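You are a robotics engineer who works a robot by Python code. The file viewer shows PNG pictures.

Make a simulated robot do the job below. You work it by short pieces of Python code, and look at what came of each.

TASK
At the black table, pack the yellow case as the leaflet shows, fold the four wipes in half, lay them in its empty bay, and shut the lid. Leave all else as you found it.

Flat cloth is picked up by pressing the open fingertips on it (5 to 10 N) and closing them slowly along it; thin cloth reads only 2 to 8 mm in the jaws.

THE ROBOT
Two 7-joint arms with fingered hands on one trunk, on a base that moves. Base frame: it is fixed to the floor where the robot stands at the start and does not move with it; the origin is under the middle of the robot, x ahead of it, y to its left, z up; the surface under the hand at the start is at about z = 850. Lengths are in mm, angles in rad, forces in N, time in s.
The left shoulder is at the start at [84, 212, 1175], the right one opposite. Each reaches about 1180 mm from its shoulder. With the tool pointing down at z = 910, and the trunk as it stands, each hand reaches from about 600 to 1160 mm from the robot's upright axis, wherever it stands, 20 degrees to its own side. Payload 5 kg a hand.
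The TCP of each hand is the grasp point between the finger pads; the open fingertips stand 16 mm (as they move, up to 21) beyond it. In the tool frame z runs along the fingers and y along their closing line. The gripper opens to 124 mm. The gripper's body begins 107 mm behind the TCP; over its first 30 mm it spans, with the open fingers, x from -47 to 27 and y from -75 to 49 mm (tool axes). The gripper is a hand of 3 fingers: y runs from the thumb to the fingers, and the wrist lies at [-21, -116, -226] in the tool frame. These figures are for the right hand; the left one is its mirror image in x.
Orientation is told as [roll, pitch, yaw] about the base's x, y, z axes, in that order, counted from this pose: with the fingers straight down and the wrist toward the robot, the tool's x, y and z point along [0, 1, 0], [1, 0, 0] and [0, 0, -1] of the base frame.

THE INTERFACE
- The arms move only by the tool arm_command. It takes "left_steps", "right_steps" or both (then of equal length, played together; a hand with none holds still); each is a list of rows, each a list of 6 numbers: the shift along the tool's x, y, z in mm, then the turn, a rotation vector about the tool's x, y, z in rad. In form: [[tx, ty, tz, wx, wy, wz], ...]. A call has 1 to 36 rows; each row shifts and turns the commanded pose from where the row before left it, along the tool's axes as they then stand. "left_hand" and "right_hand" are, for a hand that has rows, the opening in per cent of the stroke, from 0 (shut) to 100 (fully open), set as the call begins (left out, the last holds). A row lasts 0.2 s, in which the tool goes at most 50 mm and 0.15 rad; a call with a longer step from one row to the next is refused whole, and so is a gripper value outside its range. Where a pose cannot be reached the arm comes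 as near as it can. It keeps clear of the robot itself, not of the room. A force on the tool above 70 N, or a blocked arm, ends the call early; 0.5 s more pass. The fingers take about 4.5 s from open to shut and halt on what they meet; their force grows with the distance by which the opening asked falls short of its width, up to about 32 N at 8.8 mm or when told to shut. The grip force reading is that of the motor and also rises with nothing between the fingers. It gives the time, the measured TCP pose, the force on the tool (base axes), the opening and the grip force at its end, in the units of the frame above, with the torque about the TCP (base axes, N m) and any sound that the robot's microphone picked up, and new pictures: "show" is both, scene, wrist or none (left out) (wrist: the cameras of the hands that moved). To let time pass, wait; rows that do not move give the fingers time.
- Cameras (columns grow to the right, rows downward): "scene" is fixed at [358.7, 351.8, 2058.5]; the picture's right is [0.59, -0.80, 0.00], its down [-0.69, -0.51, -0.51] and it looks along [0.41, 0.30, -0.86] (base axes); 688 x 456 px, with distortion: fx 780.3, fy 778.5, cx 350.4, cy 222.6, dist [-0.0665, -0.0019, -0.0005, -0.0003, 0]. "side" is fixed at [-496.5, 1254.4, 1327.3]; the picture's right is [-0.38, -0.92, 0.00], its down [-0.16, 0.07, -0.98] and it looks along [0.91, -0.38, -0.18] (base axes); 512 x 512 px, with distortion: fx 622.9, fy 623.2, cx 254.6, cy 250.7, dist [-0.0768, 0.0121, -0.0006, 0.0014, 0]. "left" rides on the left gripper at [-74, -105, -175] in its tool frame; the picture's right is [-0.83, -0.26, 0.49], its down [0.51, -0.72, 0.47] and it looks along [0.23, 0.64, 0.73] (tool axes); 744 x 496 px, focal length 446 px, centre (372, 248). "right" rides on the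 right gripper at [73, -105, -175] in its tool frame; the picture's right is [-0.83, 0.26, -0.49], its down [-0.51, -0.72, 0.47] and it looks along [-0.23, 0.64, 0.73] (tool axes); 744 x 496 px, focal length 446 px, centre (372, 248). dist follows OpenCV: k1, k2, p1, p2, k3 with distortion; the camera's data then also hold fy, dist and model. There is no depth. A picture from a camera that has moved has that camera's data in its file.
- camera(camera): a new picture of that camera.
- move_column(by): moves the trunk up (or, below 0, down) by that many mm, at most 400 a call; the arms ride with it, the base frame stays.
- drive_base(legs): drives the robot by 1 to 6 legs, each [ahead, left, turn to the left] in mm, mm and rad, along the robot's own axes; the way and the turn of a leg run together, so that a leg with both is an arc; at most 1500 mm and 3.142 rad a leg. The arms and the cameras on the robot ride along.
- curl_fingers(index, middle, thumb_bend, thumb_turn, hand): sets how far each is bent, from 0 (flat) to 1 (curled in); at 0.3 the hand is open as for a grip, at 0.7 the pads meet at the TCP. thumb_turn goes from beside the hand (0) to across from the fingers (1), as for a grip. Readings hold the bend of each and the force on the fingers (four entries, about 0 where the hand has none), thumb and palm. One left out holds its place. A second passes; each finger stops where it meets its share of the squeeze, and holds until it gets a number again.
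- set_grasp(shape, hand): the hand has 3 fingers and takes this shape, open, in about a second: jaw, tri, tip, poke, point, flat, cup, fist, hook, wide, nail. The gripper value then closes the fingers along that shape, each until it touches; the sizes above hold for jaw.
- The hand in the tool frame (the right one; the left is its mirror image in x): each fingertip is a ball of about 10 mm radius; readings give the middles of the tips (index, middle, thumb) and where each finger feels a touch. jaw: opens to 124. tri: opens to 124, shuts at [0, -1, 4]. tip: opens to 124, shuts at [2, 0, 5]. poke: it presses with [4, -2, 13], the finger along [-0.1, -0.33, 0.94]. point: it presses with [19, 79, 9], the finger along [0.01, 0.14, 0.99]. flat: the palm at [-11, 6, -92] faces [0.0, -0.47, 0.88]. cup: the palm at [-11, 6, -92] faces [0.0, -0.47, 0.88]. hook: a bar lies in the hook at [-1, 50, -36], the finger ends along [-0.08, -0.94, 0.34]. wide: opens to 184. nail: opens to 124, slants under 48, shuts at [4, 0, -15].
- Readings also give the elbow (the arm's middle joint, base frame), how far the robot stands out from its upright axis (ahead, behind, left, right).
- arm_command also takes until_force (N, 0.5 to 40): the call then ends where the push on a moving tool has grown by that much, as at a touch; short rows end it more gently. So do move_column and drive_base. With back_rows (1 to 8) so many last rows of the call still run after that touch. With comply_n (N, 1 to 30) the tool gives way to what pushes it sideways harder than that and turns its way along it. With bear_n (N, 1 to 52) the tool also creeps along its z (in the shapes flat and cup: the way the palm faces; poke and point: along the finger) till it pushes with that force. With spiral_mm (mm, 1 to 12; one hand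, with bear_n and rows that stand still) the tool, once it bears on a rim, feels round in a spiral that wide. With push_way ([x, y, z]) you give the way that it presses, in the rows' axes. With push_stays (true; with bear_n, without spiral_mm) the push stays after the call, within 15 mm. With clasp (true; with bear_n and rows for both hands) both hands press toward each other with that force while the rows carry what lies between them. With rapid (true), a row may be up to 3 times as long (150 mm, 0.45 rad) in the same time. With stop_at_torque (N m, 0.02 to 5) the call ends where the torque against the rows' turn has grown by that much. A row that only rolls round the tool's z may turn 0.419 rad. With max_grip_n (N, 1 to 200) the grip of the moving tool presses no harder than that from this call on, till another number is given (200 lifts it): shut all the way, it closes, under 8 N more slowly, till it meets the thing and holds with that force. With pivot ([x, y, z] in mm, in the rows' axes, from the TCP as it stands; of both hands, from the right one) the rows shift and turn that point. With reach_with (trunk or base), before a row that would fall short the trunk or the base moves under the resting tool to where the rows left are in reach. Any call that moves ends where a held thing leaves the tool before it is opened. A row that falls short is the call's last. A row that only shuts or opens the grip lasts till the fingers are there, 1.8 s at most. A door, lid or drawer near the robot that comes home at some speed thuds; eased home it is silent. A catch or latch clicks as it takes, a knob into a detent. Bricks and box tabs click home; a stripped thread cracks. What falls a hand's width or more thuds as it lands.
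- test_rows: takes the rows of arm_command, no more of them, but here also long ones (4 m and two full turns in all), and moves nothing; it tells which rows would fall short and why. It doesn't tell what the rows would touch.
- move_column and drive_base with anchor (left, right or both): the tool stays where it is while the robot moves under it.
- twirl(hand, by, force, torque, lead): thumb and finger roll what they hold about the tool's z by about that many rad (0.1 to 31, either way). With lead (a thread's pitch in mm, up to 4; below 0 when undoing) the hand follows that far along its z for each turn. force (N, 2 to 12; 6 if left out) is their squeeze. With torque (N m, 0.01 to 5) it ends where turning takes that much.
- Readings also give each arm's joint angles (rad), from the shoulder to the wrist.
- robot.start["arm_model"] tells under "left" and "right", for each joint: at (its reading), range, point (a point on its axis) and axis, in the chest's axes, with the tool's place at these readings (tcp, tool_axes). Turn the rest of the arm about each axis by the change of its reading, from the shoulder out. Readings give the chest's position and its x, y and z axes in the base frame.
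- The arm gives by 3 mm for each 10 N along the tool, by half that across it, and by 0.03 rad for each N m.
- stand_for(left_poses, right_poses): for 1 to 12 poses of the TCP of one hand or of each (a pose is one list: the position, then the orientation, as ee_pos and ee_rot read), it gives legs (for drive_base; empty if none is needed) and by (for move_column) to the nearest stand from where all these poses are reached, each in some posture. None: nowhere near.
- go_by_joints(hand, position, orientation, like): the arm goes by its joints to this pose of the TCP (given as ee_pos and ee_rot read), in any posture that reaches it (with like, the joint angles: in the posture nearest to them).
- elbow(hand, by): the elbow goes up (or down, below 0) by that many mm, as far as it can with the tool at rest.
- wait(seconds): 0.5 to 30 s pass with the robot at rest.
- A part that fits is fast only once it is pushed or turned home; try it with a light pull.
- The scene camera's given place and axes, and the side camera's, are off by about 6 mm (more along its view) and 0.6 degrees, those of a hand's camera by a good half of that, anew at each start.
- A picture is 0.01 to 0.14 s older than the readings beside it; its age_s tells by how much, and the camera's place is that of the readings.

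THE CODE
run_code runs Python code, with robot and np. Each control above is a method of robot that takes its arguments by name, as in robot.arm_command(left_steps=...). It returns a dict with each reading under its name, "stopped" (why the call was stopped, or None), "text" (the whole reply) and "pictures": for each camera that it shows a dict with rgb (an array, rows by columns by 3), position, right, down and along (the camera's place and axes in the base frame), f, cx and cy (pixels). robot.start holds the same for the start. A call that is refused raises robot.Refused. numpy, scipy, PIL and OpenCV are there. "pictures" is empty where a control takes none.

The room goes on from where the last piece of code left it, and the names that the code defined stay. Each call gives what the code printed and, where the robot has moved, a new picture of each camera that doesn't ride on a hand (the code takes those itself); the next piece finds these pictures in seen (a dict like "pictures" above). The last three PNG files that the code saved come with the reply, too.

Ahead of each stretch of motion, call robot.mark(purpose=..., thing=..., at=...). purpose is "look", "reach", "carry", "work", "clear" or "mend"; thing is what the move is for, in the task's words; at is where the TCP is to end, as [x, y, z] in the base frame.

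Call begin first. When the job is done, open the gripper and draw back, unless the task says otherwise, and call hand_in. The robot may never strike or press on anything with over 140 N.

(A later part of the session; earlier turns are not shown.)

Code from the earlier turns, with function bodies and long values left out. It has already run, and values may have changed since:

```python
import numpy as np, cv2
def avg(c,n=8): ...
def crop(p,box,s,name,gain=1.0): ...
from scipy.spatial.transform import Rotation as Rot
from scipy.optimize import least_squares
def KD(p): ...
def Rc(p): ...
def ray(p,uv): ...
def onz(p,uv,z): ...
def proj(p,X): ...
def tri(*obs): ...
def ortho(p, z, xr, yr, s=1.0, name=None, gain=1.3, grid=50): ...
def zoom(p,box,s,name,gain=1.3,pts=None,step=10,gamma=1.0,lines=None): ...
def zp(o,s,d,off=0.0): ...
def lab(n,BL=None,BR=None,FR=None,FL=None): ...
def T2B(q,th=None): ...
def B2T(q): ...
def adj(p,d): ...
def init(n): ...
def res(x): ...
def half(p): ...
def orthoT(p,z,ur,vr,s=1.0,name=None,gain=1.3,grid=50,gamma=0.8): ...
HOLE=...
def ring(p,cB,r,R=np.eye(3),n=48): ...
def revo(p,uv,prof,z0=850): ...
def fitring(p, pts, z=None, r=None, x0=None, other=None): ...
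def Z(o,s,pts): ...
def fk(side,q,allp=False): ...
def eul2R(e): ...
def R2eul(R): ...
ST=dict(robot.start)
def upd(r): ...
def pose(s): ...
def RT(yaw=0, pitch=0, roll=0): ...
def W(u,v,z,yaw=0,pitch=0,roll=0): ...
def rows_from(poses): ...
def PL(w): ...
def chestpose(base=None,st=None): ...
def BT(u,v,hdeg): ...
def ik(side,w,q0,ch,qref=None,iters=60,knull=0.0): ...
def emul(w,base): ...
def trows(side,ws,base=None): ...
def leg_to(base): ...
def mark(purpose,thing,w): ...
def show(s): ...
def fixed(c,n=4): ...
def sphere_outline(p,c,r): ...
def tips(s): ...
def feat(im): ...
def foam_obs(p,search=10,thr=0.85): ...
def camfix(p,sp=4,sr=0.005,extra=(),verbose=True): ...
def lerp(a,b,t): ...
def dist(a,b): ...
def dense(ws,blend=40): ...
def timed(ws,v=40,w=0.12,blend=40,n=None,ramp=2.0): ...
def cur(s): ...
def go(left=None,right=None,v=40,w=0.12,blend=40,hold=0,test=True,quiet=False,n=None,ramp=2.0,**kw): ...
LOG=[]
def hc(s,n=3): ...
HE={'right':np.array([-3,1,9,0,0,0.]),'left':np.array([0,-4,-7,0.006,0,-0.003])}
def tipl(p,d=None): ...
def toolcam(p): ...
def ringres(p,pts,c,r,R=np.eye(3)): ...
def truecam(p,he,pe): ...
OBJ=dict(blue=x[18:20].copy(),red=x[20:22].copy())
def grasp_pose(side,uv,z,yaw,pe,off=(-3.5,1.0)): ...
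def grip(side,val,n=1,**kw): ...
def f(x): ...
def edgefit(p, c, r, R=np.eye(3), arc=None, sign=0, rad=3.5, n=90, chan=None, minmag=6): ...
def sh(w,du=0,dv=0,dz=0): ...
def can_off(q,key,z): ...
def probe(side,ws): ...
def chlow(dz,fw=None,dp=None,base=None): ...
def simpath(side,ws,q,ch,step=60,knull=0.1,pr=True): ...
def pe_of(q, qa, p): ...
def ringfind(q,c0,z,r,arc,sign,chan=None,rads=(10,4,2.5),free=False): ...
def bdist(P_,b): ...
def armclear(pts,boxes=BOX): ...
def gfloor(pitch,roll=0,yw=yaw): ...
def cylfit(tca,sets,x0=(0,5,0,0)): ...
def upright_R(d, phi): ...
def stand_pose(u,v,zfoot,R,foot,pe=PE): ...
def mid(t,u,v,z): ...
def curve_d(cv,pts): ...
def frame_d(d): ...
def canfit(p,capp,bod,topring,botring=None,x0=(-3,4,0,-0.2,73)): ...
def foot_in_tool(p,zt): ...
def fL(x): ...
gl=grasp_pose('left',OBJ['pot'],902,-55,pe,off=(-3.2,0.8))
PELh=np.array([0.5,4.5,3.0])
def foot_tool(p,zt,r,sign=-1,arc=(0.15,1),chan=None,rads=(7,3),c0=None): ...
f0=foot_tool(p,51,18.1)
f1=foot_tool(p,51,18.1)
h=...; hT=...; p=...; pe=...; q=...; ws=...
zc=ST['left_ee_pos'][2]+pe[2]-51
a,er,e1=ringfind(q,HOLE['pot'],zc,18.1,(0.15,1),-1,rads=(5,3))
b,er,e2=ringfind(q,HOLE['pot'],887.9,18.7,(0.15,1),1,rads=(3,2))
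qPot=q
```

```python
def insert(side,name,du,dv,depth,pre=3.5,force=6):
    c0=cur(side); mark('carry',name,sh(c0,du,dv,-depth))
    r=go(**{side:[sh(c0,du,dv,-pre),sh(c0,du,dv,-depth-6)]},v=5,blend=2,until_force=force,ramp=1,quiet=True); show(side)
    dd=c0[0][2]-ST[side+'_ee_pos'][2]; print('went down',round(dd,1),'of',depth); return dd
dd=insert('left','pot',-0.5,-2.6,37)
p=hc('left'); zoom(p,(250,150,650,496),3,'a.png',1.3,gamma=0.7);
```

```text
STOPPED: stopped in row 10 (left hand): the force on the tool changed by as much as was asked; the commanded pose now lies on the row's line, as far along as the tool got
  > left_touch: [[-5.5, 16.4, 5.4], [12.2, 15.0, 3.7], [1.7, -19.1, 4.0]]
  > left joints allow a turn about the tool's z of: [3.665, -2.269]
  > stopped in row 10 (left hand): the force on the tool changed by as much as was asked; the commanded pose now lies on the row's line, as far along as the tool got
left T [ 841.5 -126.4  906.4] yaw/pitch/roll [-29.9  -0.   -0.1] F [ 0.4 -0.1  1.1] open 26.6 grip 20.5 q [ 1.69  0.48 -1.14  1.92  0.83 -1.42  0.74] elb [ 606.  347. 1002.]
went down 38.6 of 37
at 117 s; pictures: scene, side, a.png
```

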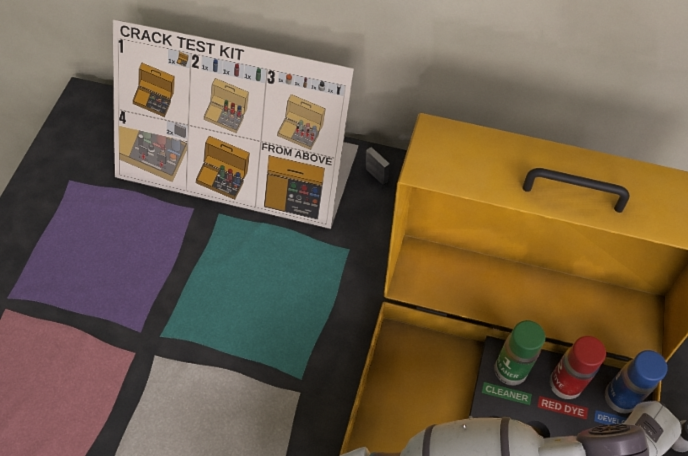

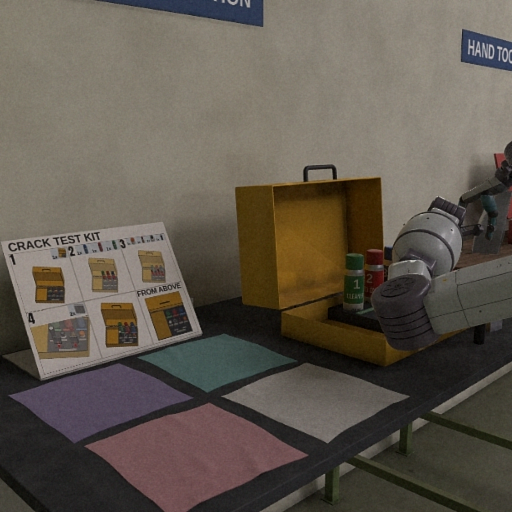

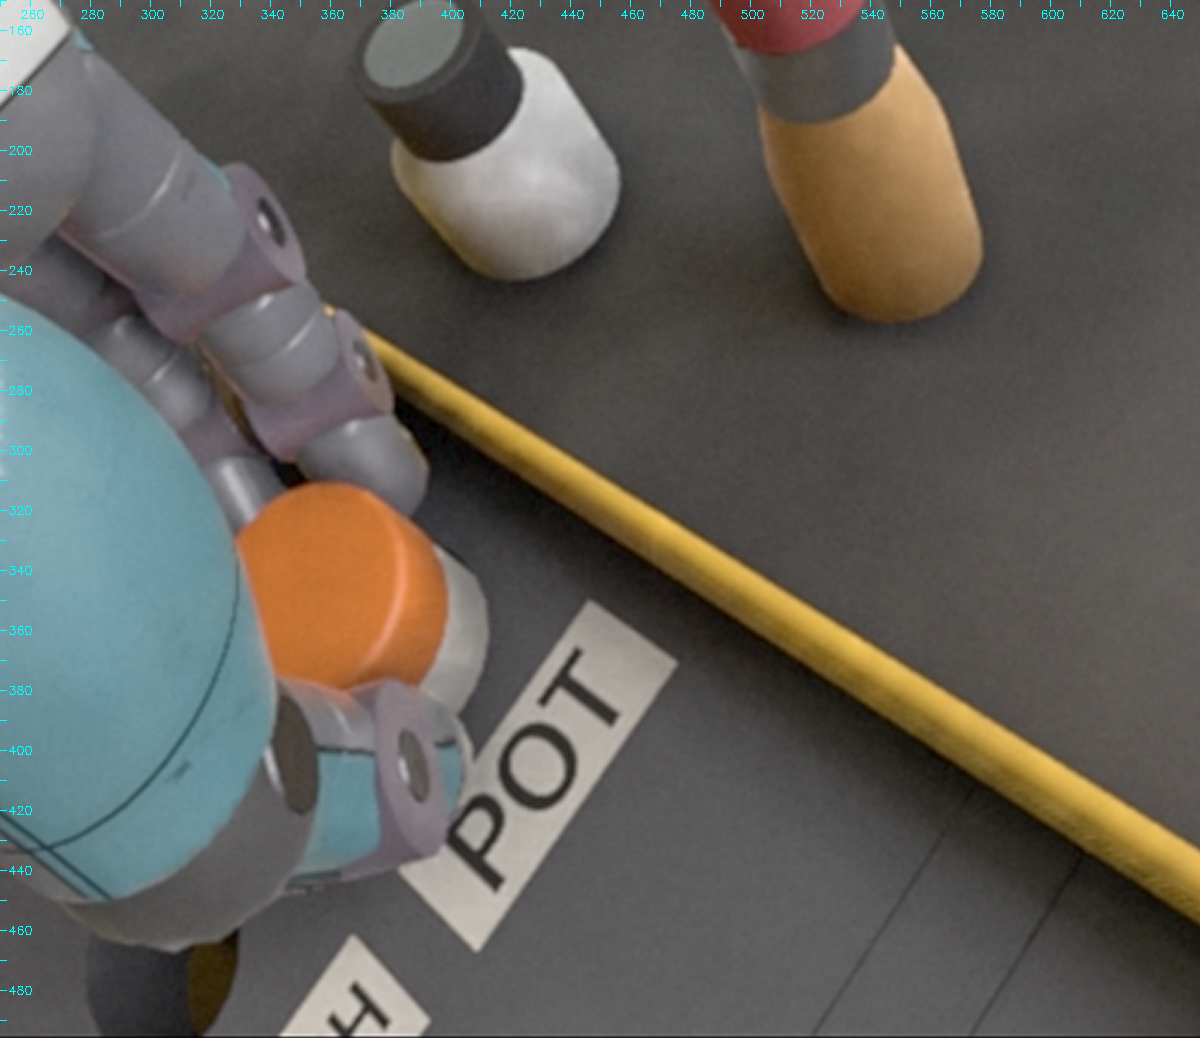

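```python
c0=cur('left'); mark('clear','pot',sh(c0,0,0,70))
r=grip('left',34,1)
PEb=np.array([0.8,5.3,-6.0])
g=grasp_pose('right',OBJ['brush'],926,0,PEb,off=(-3.5,0.8)); mark('reach','brush',g)
r=go(left=[sh(c0,-3,0,85),W(750,60,1010,-40),W(640,240,1040,-50)],right=[W(826,-320,1040,0),sh(g,0,0,62)],blend=[25,70],left_hand=None if False else 34,right_hand=42)
p=hc('right'); qa=adj(p,HE['right']); q0=truecam(p,HE['right'],np.r_[T2B(PEb),0,0,0]); q=camfix(q0,sp=3,sr=0.003) or q0; pe=pe_of(q,qa,p); print(pe)
zoom(q,(0,100,500,496),2.6,'a.png',1.2,gamma=0.8,step=20,lines=revo(q,OBJ['brush'],[(0,15),(107,12.7)])+revo(q,OBJ['loupe'],[(0,21),(60,14.5)]));
```

```text
left T [ 841.6 -125.6  906.2] yaw/pitch/roll [-29.9  -0.   -0.1] F [-0.7  2.3  0.8] open 42.5 grip 0.0 q [ 1.69  0.48 -1.14  1.92  0.83 -1.42  0.74] elb [ 605.  348. 1001.]
  tips [[-8.6, 30.0, 5.1], [15.8, 29.6, 4.3], [0.3, -31.8, 2.1]] ff [2.5, 0.0, 0.0, 0.0, 0.0, 0.0] {'left_mean force': [-0.36, 0.5, 1.03], 'left_touch': [[-16.3, 42.7, -2.5], None, None], 'right_mean force': [-0.15, 0.12, 0.04], "left joints allow a turn about the tool's z of": [3.665, -2.269]}
  > left joints allow a turn about the tool's z of: [3.142, -0.698]
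  > right joints allow a turn about the tool's z of: [5.411, -0.698]
left T [ 640.8  239.7 1040.1] yaw/pitch/roll [-50.1   0.    0.5] F [ 0.2 -0.3  0.1] open 43.3 grip 0.0 q [ 1.51  1.49 -0.68  2.32  1.76 -1.16 -0.06] elb [ 262.  629. 1159.]
right T [ 822.7 -234.   993.9] yaw/pitch/roll [-0.1  0.3  0.1] F [ 0.2 -0.1 -0.1] open 52.9 grip 0.0 q [ 2.1   0.98 -1.43  2.14 -2.12  1.43 -1.96] elb [ 502. -646. 1168.]
camfix ['red', 'dev', 'dev', 'pot', 'pot'] rms px 0.14 d cam [0.3 0.5 0.8] [ 0.03 -0.07 -0.06] shift T [ 0.3 -0.7 -0.6]
[ 1.09  4.86 -6.7 ]
at 122 s; pictures: scene, side, a.png
```

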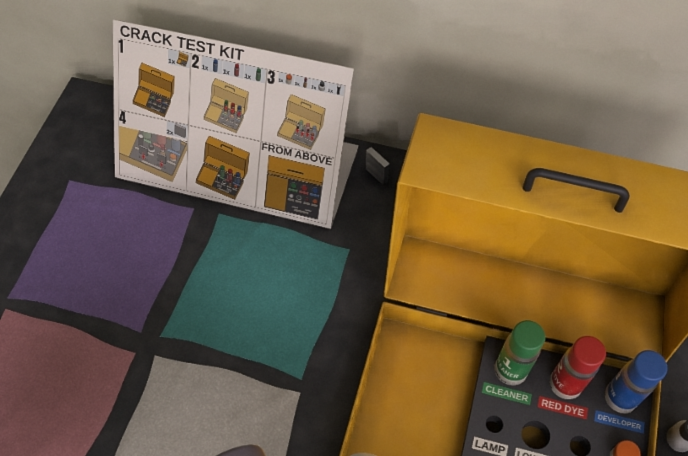

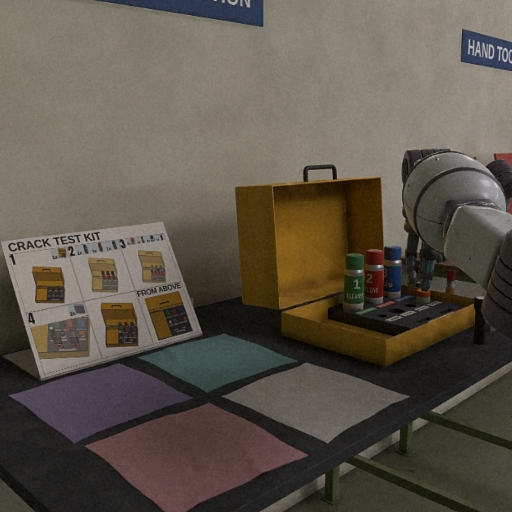

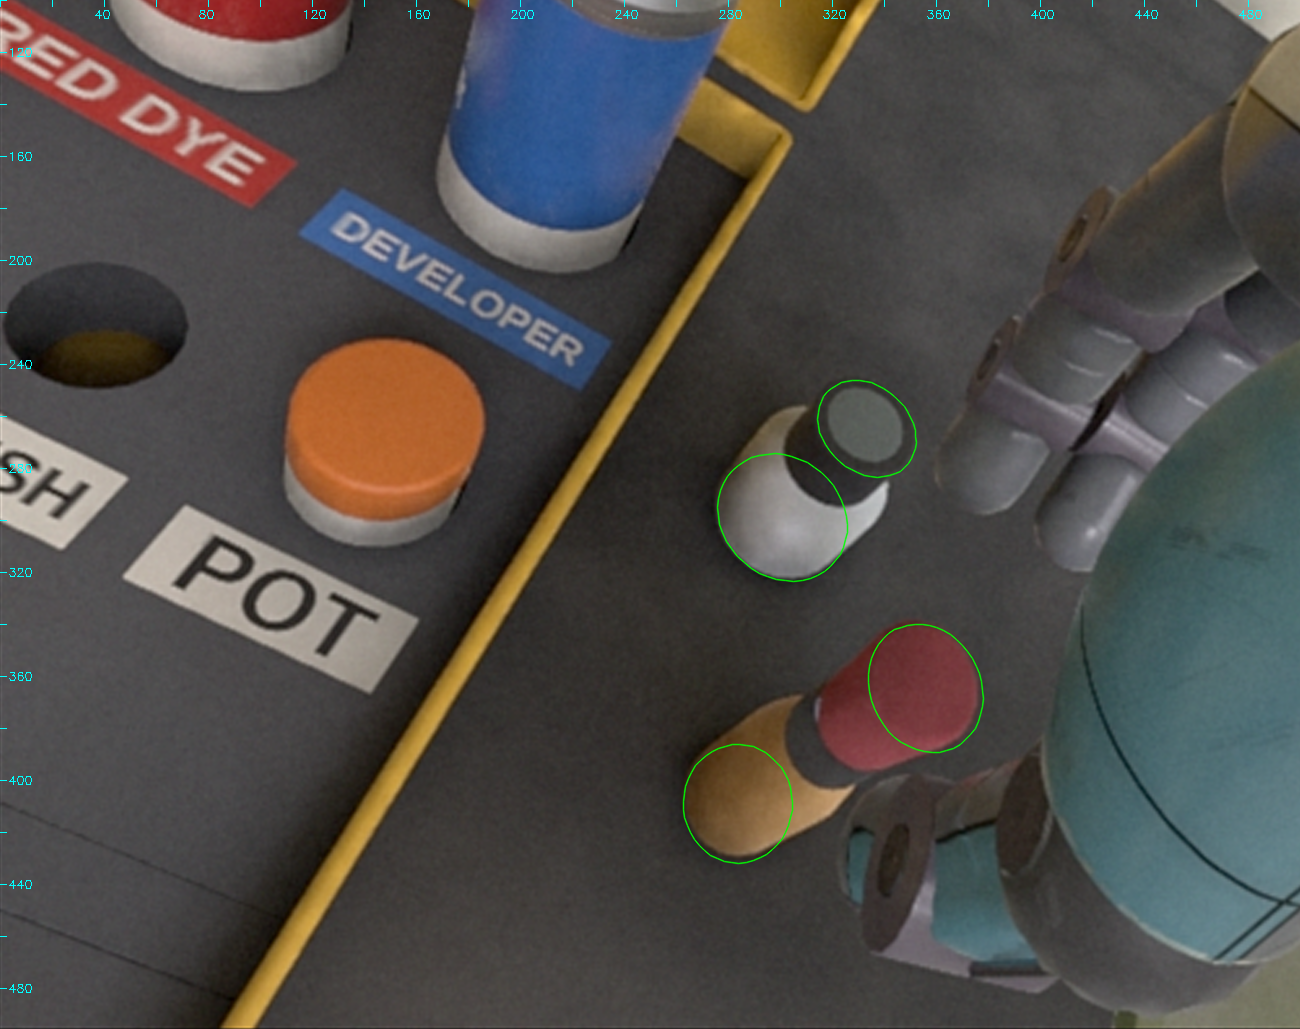

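```python
a,er,e1=ringfind(q,OBJ['brush'],851,15,(0.15,1),-1,chan=(1,0,-1),rads=(5,3)); print('foot',a,er)
b,er,e2=ringfind(q,OBJ['brush'],956.5,12.7,(-1,0.1),-1,chan=(1,-1,0),rads=(5,3)); print('top',b,er)
print('brush hole',ringfind(q,HOLE['brush'],887.9,15.7,(-0.3,1),1,rads=(3,2),free=True)[:2])
print('loupe',ringfind(q,OBJ['loupe'],910,11.3,(-1,1),-1,rads=(4,2),free=True)[:2],ringfind(q,OBJ['loupe'],851,21,(0.15,1),-1,rads=(4,2),free=True)[:2])
OBJ['brush']=(a[:2]+b[:2])/2
g=grasp_pose('right',OBJ['brush'],926,0,pe,off=(-3.4,1.2))
r=go(right=[sh(g,0,0,45),g],v=20,blend=10,right_hand=36)
r=grip('right',0,2,max_grip_n=20)
p=hc('right'); zoom(p,(240,260,460,480),4,'b.png',1.3,gamma=0.7,lines=tipl(p))
f0=foot_tool(p,75,15,chan=(1,0,-1)); print(f0)
```

```text
foot [ 825.77 -232.62   15.  ] 0.05079244424898288
top [ 824.78 -232.2    12.7 ] 0.08797438570135974
brush hole (array([843.86, -52.58,  15.83]), np.float64(0.04234153224197179))
loupe (array([ 907.93, -211.56,   11.07]), np.float64(0.06560601965512092)) (array([ 906.77, -211.3 ,   20.69]), np.float64(0.048516372008432285))
  > right joints allow a turn about the tool's z of: [5.236, -0.698]
right T [ 823.1 -232.7  932.5] yaw/pitch/roll [-0.1  0.2  0.1] F [ 0.4 -0.1  0.2] open 43.7 grip 0.0 q [ 2.01  0.98 -1.46  2.15 -2.22  1.37 -1.92] elb [ 500. -646. 1140.]
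right T [ 822.9 -232.6  933.4] yaw/pitch/roll [-0.1  0.3  0.1] F [ 0.2 -0.1  0.4] open 10.0 grip 14.1 q [ 2.01  0.98 -1.46  2.15 -2.22  1.37 -1.92] elb [ 500. -646. 1140.]
  tips [[8.7, 5.4, 2.7], [-16.3, 15.4, 5.3], [2.3, -15.7, 2.2]] ff [2.7, 10.4, 0.0, 0.0, 10.5, 0.0] {'left_mean force': [0.24, -0.24, 0.17], 'right_mean force': [0.11, -0.11, 0.29], 'right_touch': [[1.8, 1.1, 3.3], [-13.6, 8.7, 6.2], [-1.9, -10.0, 2.6]], "right joints allow a turn about the tool's z of": [5.236, -0.698]}
(array([-2.15, -6.12, 75.  ]), 37, np.float64(0.18))
at 125 s; pictures: scene, side, b.png
```

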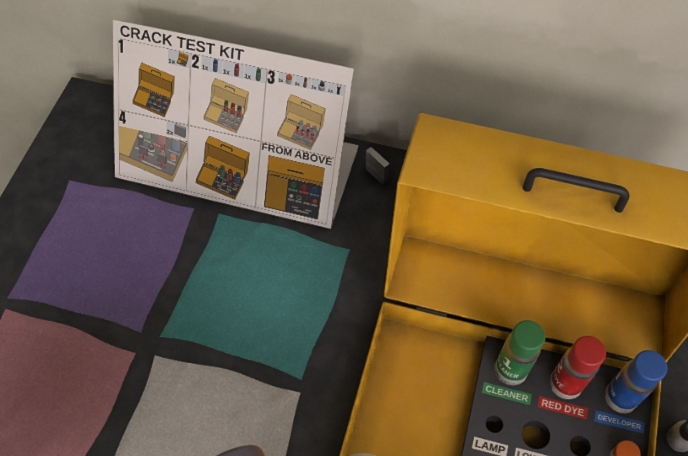

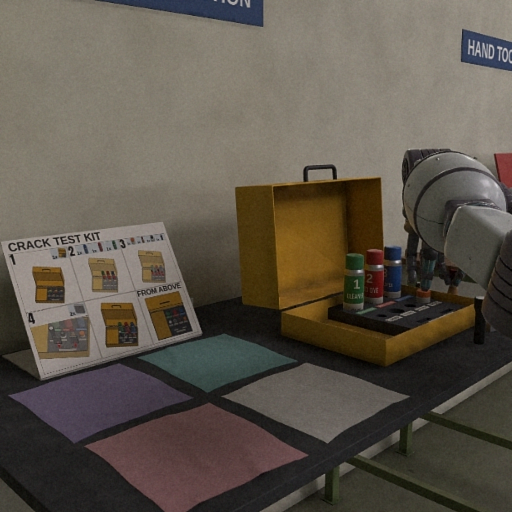

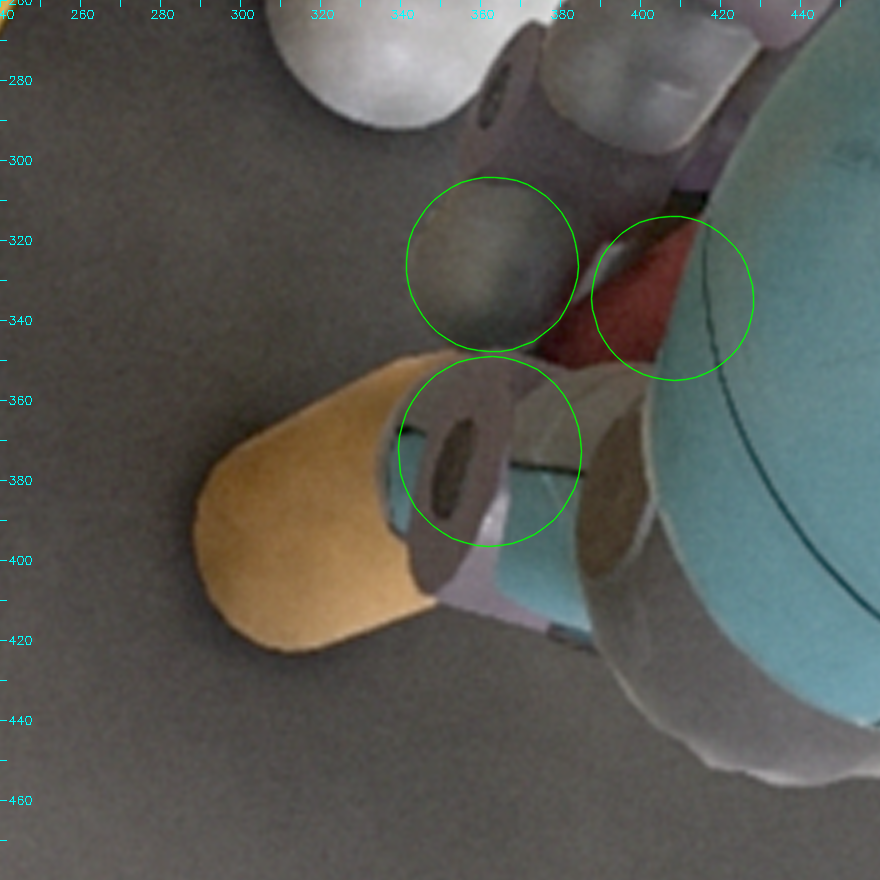

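```python
mark('mend','brush',sh(g,0,0,-27))
r=grip('right',24,2)
r=grip('right',40,1)
p=hc('right'); qa=adj(p,HE['right']); q0=truecam(p,HE['right'],np.r_[T2B(pe),0,0,0]); q=camfix(q0,sp=2,sr=0.002) or q0; pe=pe_of(q,qa,p); print(pe)
a,er,e1=ringfind(q,OBJ['brush'],851,15,(0.15,1),-1,chan=(1,0,-1),rads=(12,5,3)); print('foot',a,er)
zoom(q,(240,260,460,480),4,'b.png',1.3,gamma=0.7,pts=e1,lines=revo(q,a[:2],[(48,15),(59,11.8),(76,11),(107,12.7)]));
```

```text
right T [ 822.9 -232.6  933.3] yaw/pitch/roll [-0.1  0.3  0.1] F [-0.1 -0.1  0.2] open 30.3 grip 0.0 q [ 2.01  0.98 -1.46  2.15 -2.22  1.37 -1.92] elb [ 500. -646. 1140.]
  tips [[9.0, 24.1, 4.7], [-16.2, 25.3, 5.4], [0.0, -26.8, 3.5]] ff [0.0, 0.0, 0.0, 0.0, 0.1, 0.1] {'left_mean force': [0.23, -0.22, 0.18], 'right_mean force': [0.05, -0.06, 0.47], "right joints allow a turn about the tool's z of": [5.236, -0.698]}
right T [ 822.9 -232.6  933.3] yaw/pitch/roll [-0.1  0.3  0.1] F [-0.1 -0.2  0.2] open 48.5 grip 0.0 q [ 2.01  0.98 -1.46  2.15 -2.22  1.37 -1.92] elb [ 500. -646. 1140.]
  tips [[8.3, 33.5, 4.9], [-16.2, 34.9, 5.0], [0.0, -34.5, 3.5]] ff [0.1, 0.1, 0.1, 0.0, 0.1, 0.0] {'left_mean force': [0.24, -0.22, 0.16], 'right_mean force': [0.02, -0.08, 0.25], "right joints allow a turn about the tool's z of": [5.236, -0.698]}
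camfix ['red', 'dev', 'dev', 'pot', 'pot'] rms px 0.19 d cam [ 0.1 -0.  -0.2] [ 0.02 -0.06 -0.04] shift T [-0.1 -0.   0.2]
[ 1.02  5.05 -6.53]
foot [ 817.47 -229.06   15.  ] 0.06187294948517241
at 128 s; pictures: scene, side, b.png
```

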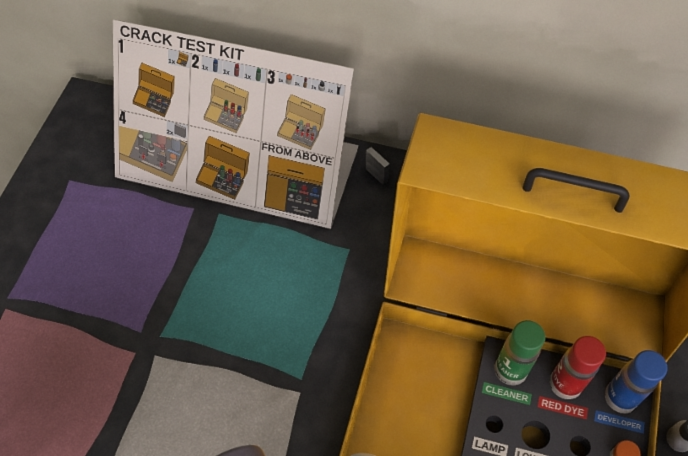

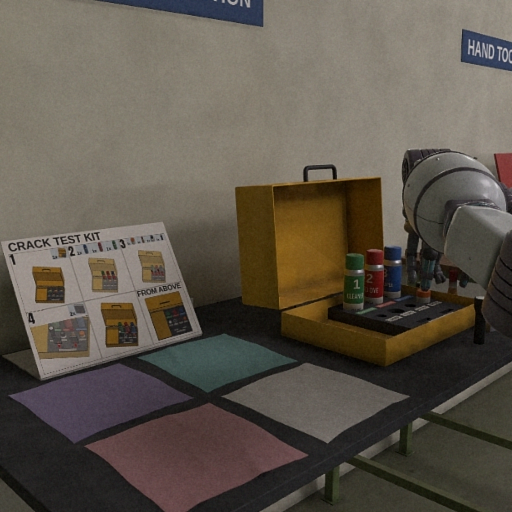

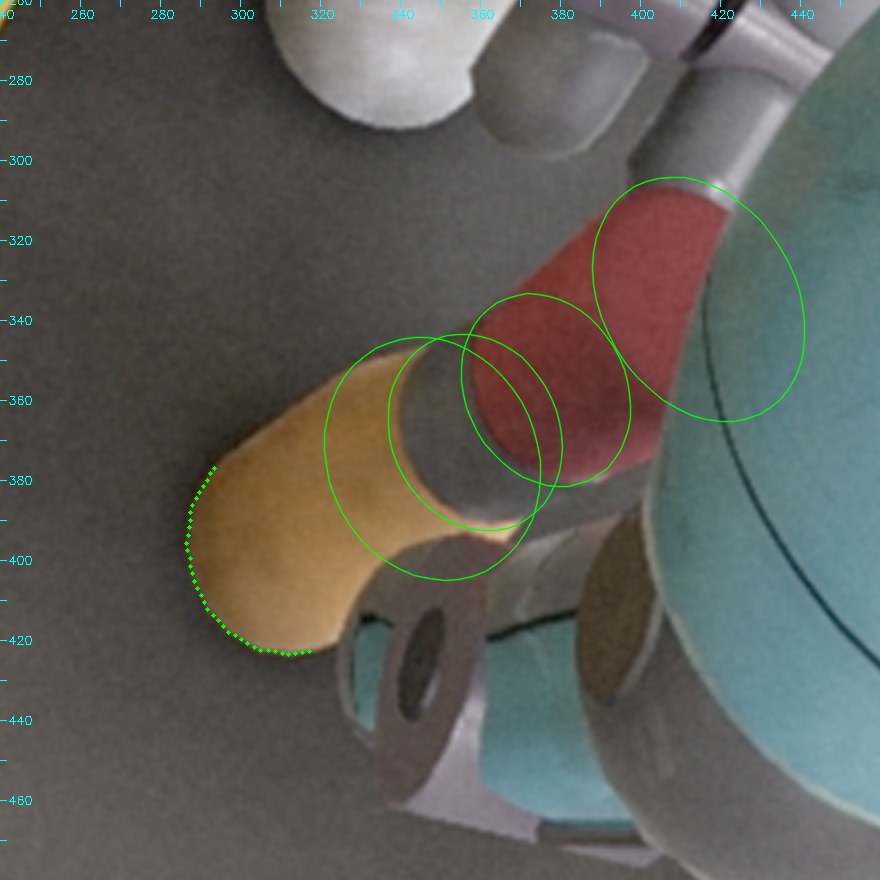

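```python
OBJ['brush']=a[:2]+np.array([-0.4,0])
g=grasp_pose('right',OBJ['brush'],897.5,0,pe,off=(-1.0,0.5)); mark('reach','brush',g)
r=go(right=[sh(g,0,0,22),g],v=14,blend=8,right_hand=36)
r=grip('right',0,2,max_grip_n=12)
p=hc('right'); zoom(p,(240,260,460,480),4,'b.png',1.3,gamma=0.7,lines=tipl(p))
f0=foot_tool(p,46.5,15,chan=(1,0,-1),c0=(-1,0)); print(f0)
```

```text
> right joints allow a turn about the tool's z of: [5.236, -0.698]
right T [ 815.5 -232.3  904.2] yaw/pitch/roll [-0.1  0.2  0.1] F [ 0.1 -0.2  0.1] open 45.1 grip 0.1 q [ 1.98  0.99 -1.5   2.16 -2.28  1.34 -1.89] elb [ 497. -648. 1131.]
right T [ 815.7 -232.2  904.6] yaw/pitch/roll [-0.1  0.3  0.1] F [-0.1  0.1 -0.1] open 20.0 grip 11.7 q [ 1.98  0.99 -1.5   2.16 -2.28  1.34 -1.89] elb [ 497. -648. 1132.]
  tips [[7.5, 17.1, 4.1], [-15.9, 17.1, 5.0], [0.1, -21.4, 3.4]] ff [6.4, 3.7, 0.0, 0.1, 8.7, 0.0] {'left_mean force': [0.22, -0.27, 0.16], 'right_mean force': [0.13, -0.03, 0.24], 'right_touch': [[5.2, 11.3, 6.5], [-11.4, 11.3, 5.9], [-1.1, -13.7, 5.1]], "right joints allow a turn about the tool's z of": [5.236, -0.698]}
(array([-1.56, -3.3 , 46.5 ]), 34, np.float64(0.09))
at 131 s; pictures: scene, side, b.png
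```

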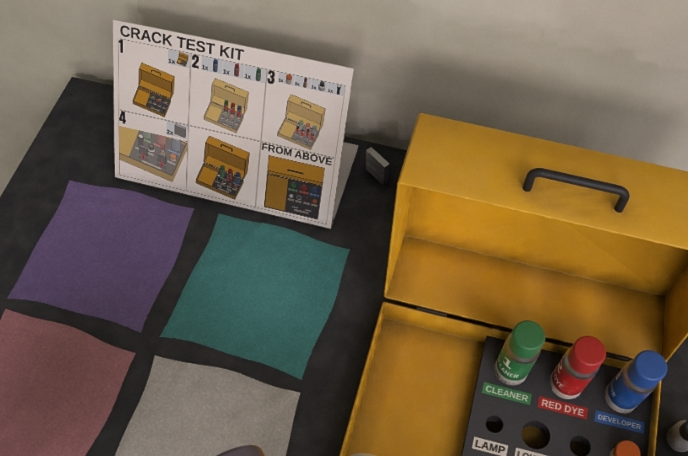

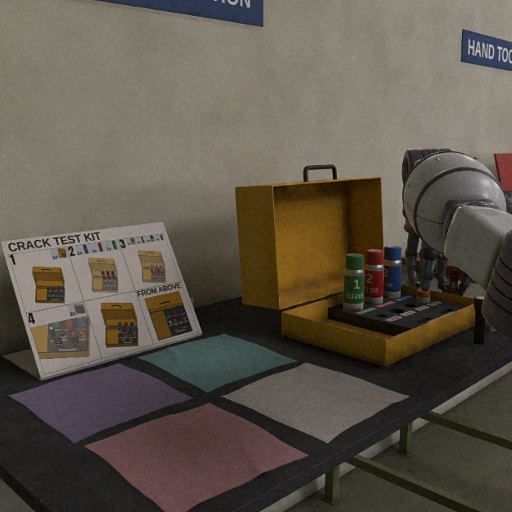

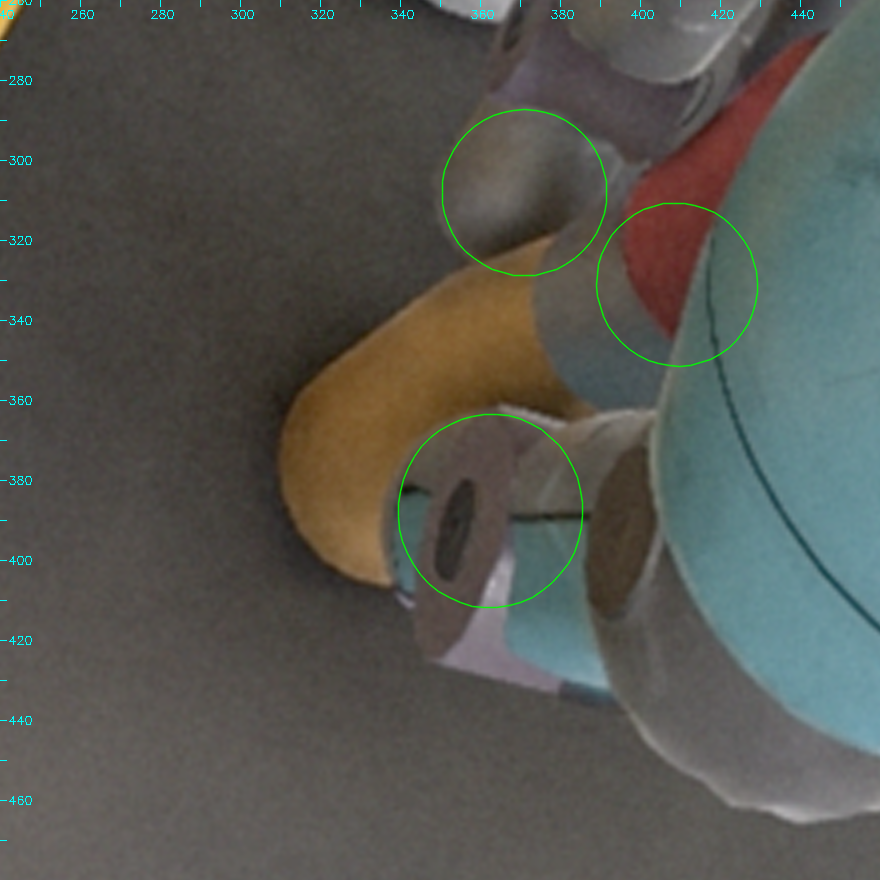

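```python
mark('carry','brush',W(844,-52,945))
r=go(right=[sh(g,0,0,12)],v=6,ramp=1,hold=3)
p=hc('right'); f1=foot_tool(p,46.5,15,chan=(1,0,-1),c0=f0[0]); print(f1,ST['right_finger forces'],ST['right_fingertips'])
tca=toolcam(dict(adj(p,HE['right']),tcp=p['tcp']))
def brush_lines(tca,ft,gc):
    d=(gc-ft)/np.linalg.norm(gc-ft); return [ring(tca,ft+d*h,r_,frame_d(d)) for h,r_ in [(0,15),(58,11.3),(76,10.8),(106,12.7)]]
zoom(p,(280,240,480,440),5,'b.png',1.3,gamma=0.7,lines=brush_lines(tca,f1[0],np.array([-3.1,0.1,6])));
```

```text
> left_mean force: [0.24, -0.27, 0.15]
  > right_mean force: [-0.3, -0.13, -0.4]
  > right_touch: [[5.6, 11.3, 6.0], [-11.2, 10.5, 5.8], [-0.4, -13.3, 5.0]]
  > right joints allow a turn about the tool's z of: [5.236, -0.698]
right T [ 815.9 -232.2  916.6] yaw/pitch/roll [-0.1  0.3  0.1] F [-0.3  0.  -0.4] open 19.6 grip 12.0 q [ 2.    0.99 -1.49  2.17 -2.26  1.35 -1.9 ] elb [ 497. -648. 1136.]
(array([-2.19, -3.64, 46.5 ]), 34, np.float64(0.09)) [6.3, 3.9, 0.1, 0.1, 8.7, 0.0] [[7.5, 17.1, 4.1], [-15.9, 17.1, 5.0], [0.1, -21.4, 3.4]]
at 132 s; pictures: scene, side, b.png
```

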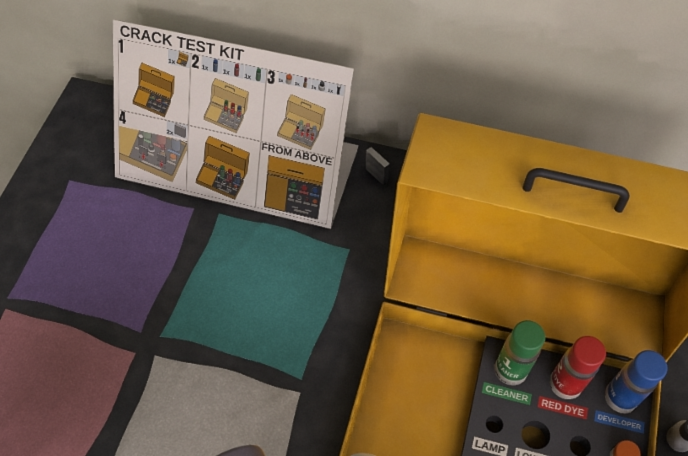

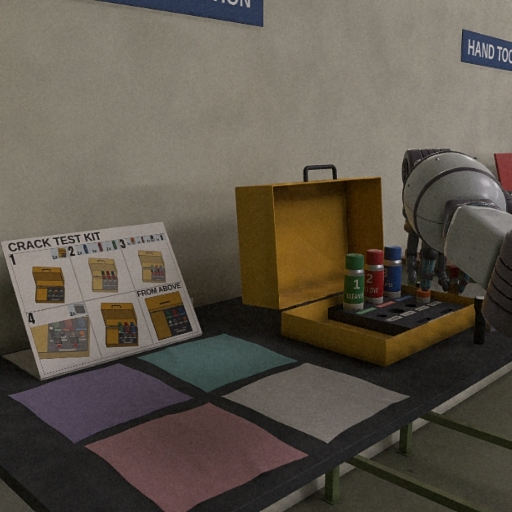

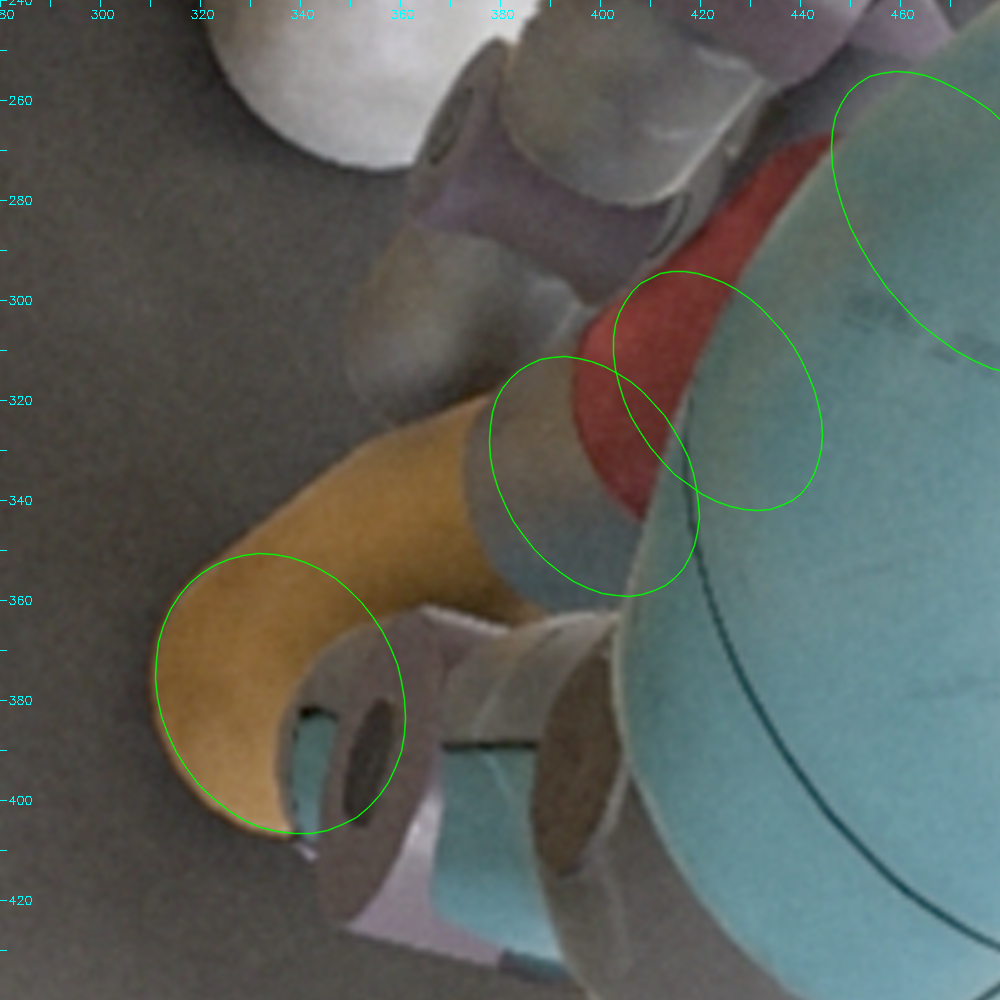

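```python
pu=LOG[-3]; qu=camfix(truecam(pu,HE['right'],np.r_[T2B(pe),0,0,0]),sp=2,sr=0.002,verbose=False)
cu=np.array([817.3,-229.2])
r1=Z((240,260),4,[(425,355),(402,400),(400,430),(415,470),(445,502),(480,518)]); r2=Z((240,260),4,[(490,325),(474,360),(475,400),(495,445),(530,472)])
cal=[]
for pts,x0 in ((r1,(60,11.5)),(r2,(77,10.8))):
    s=least_squares(lambda x:np.r_[ringres(qu,pts,T2B([*cu,850+x[0]]),x[1]),(x[1]-x0[1])/0.7],x0); cal.append(s.x); print(s.x,s.fun)
m1=Z((280,240),5,[(487,393),(467,440),(465,500),(485,555),(520,600)]); m2=Z((280,240),5,[(597,318),(577,360),(575,410),(595,465),(630,510)])
ef=edgefit(tca,f1[0],15,arc=(0.45,1),sign=-1,rad=3,chan=(1,0,-1))
def fb(x):
    ft=x[:3]; d=np.array([x[3],x[4],-1.]); d/=np.linalg.norm(d); Rr=frame_d(d)
    gc=ft+d*((ft[2]-6)/-d[2])
    return np.r_[ringres(tca,ef,ft,15,Rr)/0.5,ringres(tca,m1,ft+d*(cal[0][0]-1),cal[0][1],Rr)/0.7,ringres(tca,m2,ft+d*(cal[1][0]-1),cal[1][1],Rr)/0.7,(ft[2]-47)/1.0,(gc[0]+2.5)/1.2,(gc[1]+0.2)/1.2]
s=least_squares(fb,[-2,-3,47,0,0.07],loss='soft_l1'); ftB=s.x[:3]; dB=np.array([s.x[3],s.x[4],-1.]); dB/=np.linalg.norm(dB); print(ftB,np.degrees(dB[:2]),np.abs(s.fun).mean(),s.fun[-3:])
zoom(p,(280,240,480,440),5,'b.png',1.3,gamma=0.7,lines=[ring(tca,ftB+dB*h_,r_,frame_d(dB)) for h_,r_ in [(0,15),(cal[0][0]-1,cal[0][1]),(cal[1][0]-1,cal[1][1]),(105.5,12.7)]]);
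```

```text
[61.13 11.13] [-0.18  0.05  0.56  0.16 -0.41 -0.55 -0.53]
[76.6  10.11] [-0.74 -0.57 -0.22  0.54  0.34 -0.98]
[-2.42 -3.53 47.18] [1.07 1.72] 0.5807032160953877 [ 0.18  0.71 -1.74]
at 132 s; pictures: b.png
```

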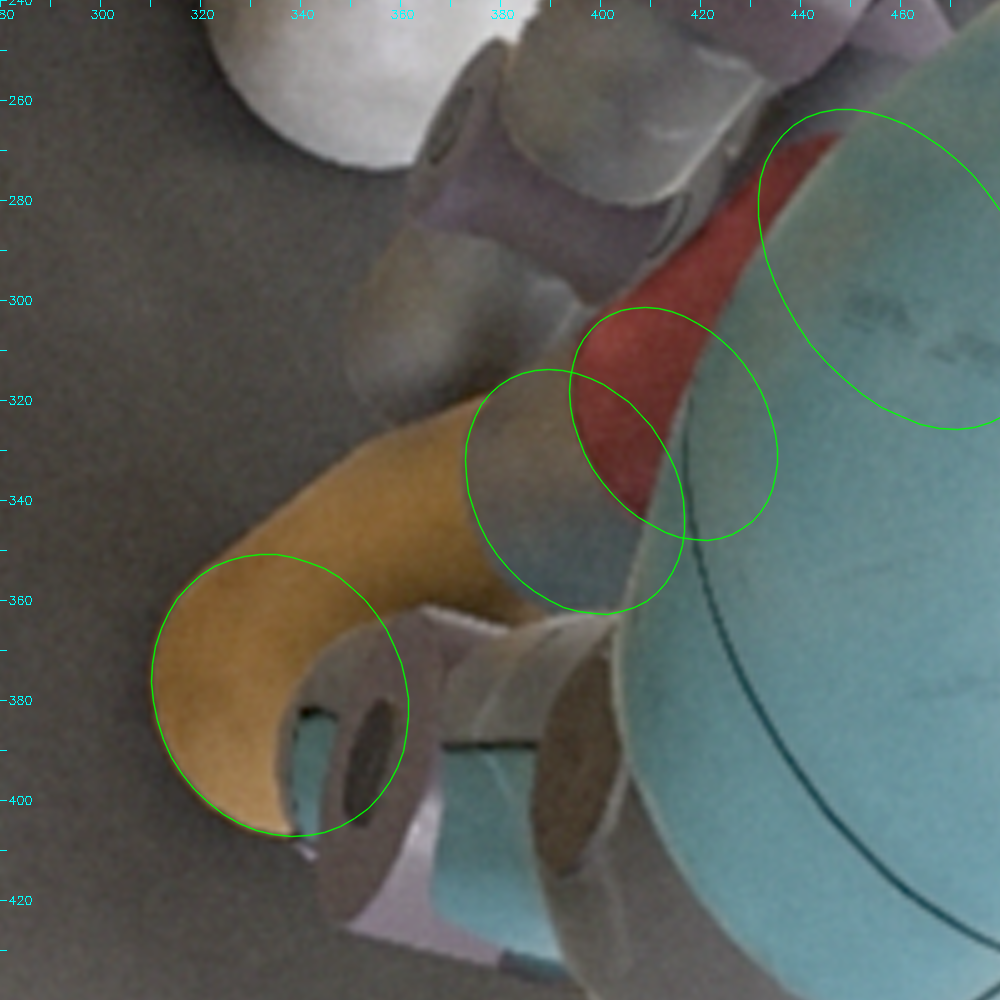

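```python
HOLE['brush']=(843.9,-52.6,31.6)
def held_pose(uvz,yaw,pe,ft,d=None):
    R=RT(yaw)
    if d is not None:
        a=R@d; k=np.cross(a,[0,0,1.]); R=Rot.from_rotvec(k/max(np.linalg.norm(k),1e-9)*np.arcsin(np.linalg.norm(k))).as_matrix()@R
    return (T2B(np.array(uvz)-pe)-R@ft,R)
PEh=np.array([0.3,5.0,-5.5])
h=held_pose([843.9,-52.6,897],-3,PEh,ftB,dB); hT=B2T(h[0]); mark('carry','brush',h)
r=go(right=[sh(g,0,0,85),(T2B([828,-90,992]),h[1]),sh(h,0,0,28),h],blend=[30,35,15],v=26,ramp=2.5)
p=hc('right'); qa=adj(p,HE['right']); q0=truecam(p,HE['right'],np.r_[T2B(PEh),0,0,0]); q=camfix(q0,sp=2.5,sr=0.003) or q0; pe=pe_of(q,qa,p); print(pe)
zc=(p['tcp'][0]+p['tcp'][1]@ftB)[2]+pe[2]
a,er,e1=ringfind(q,HOLE['brush'],zc,15,(0.45,1),-1,chan=(1,0,-1),rads=(6,3)); print('foot',a,er,zc)
b,er,e2=ringfind(q,HOLE['brush'],887.9,15.8,(0.45,1),1,rads=(2.5,2)); print('hole',b,er)
zoom(q,(270,310,400,440),7,'a.png',1.3,gamma=0.7,pts=e1+e2);
```

```text
> right_touch: [[4.7, 11.3, 6.0], [-11.6, 11.1, 5.9], [-1.1, -13.1, 4.8]]
  > right joints allow a turn about the tool's z of: [5.061, -1.047]
right T [845.5 -55.7 950.5] yaw/pitch/roll [-3.   2.1  0.9] F [-0.2 -0.  -0.1] open 19.6 grip 12.1 q [ 2.06  0.59 -1.49  2.02 -2.28  1.55 -1.67] elb [ 621. -505. 1146.]
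camfix ['cle', 'cle', 'red', 'red', 'lam', 'lou', 'lou', 'bru', 'bru'] rms px 0.49 d cam [1.1 0.  0.3] [-0.08 -0.09 -0.14] shift T [ 0.4 -1.   0.3]
[ 0.44  4.07 -5.38]
foot [843.65 -53.25  15.  ] 0.03459383854332554 897.8124250853664
hole [844.02 -52.27  15.8 ] 0.04639013933791336
at 135 s; pictures: scene, side, a.png
```

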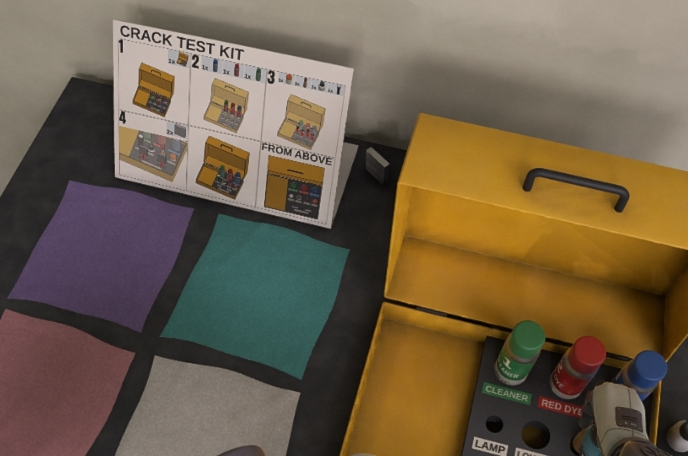

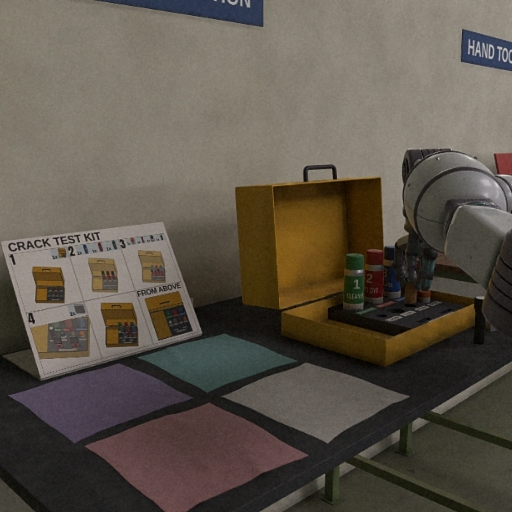

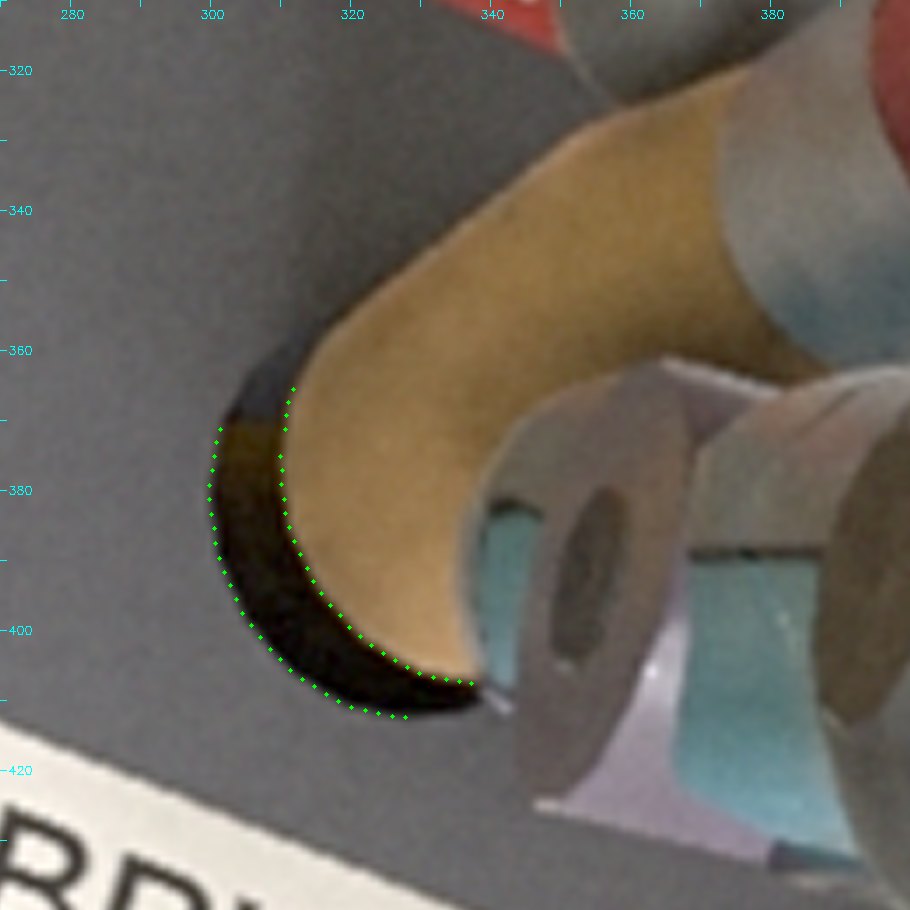

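```python
dd=insert('right','brush',0.4,1.0,38,pre=4,force=5)
if dd>33:
    c0=cur('right'); mark('clear','brush',sh(c0,0,0,85))
    r=grip('right',34,1)
    OBJ['loupe']=np.array([907.3,-211.6]); PEb=np.array([0.8,5.0,-6.5])
    g=grasp_pose('right',OBJ['loupe'],903,3,PEb,off=(-1.5,-0.8)); mark('reach','loupe',g)
    r=go(right=[sh(c0,0,0,92),W(840,-185,1000,0),sh(g,0,0,45)],blend=[20,45],right_hand=38)
    p=hc('right'); qa=adj(p,HE['right']); q0=truecam(p,HE['right'],np.r_[T2B(PEb),0,0,0]); q=camfix(q0,sp=2,sr=0.002) or q0; pe=pe_of(q,qa,p); print(pe)
    a,er,e1=ringfind(q,OBJ['loupe'],910,11.1,(-1,1),-1,rads=(4,2),free=True); b,er2,e2=ringfind(q,OBJ['loupe'],851,20.9,(0.15,1),-1,rads=(4,2)); print(a,er,b,er2)
    zoom(q,(0,200,460,496),3,'a.png',1.3,gamma=0.7,step=20,pts=e1+e2)
    zoom(qPot,(390,170,490,280),9,'b.png',1.3,gamma=0.7,lines=revo(qPot,(907.5,-213.2),[(0,21),(28,21),(40,14.5),(59.5,14.5)]))
```

```text
STOPPED: stopped in row 10 (right hand): the force on the tool changed by as much as was asked; the commanded pose now lies on the row's line, as far along as the tool got
  > right_touch: [[5.2, 10.5, 6.0], [-11.1, 11.1, 6.0], [-1.2, -13.3, 5.2]]
  > right joints allow a turn about the tool's z of: [5.061, -1.047]
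  > stopped in row 10 (right hand): the force on the tool changed by as much as was asked; the commanded pose now lies on the row's line, as far along as the tool got
right T [846.8 -54.8 912.5] yaw/pitch/roll [-2.8  2.1  0.9] F [ 0.3 -0.   1.6] open 19.6 grip 12.5 q [ 2.01  0.59 -1.52  2.01 -2.34  1.52 -1.66] elb [ 620. -504. 1126.]
went down 37.3 of 38
right T [846.8 -54.7 911.8] yaw/pitch/roll [-2.8  2.1  0.9] F [ 0.2 -0.1  0.1] open 42.9 grip 0.0 q [ 2.01  0.59 -1.52  2.01 -2.34  1.51 -1.65] elb [ 620. -504. 1125.]
  tips [[9.0, 29.8, 5.5], [-15.2, 31.2, 5.5], [-0.4, -31.9, 2.9]] ff [0.0, 0.0, 0.0, 0.0, 0.0, 0.0] {'left_mean force': [-0.09, -0.09, 0.11], 'right_mean force': [0.22, 0.07, 0.85], "right joints allow a turn about the tool's z of": [5.061, -1.047]}
  > right joints allow a turn about the tool's z of: [5.411, -0.698]
right T [ 906.8 -216.   953.7] yaw/pitch/roll [ 2.9 -0.1  0.2] F [-0.4 -0.1  0.2] open 47.4 grip 0.1 q [ 2.04  0.87 -1.44  1.92 -2.15  1.3  -2.08] elb [ 543. -608. 1148.]
camfix ['red', 'dev', 'dev'] rms px 0.72 d cam [ 0.6  0.  -2.8] [ 0.02 -0.02 -0.03] shift T [-1.6  0.   2.3]
[-0.81  5.12 -4.21]
[ 907.48 -212.64   11.18] 0.03405934557789969 [ 906.49 -211.97   20.9 ] 0.04091394272138871
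at 142 s; pictures: scene, side, a.png, b.png
```

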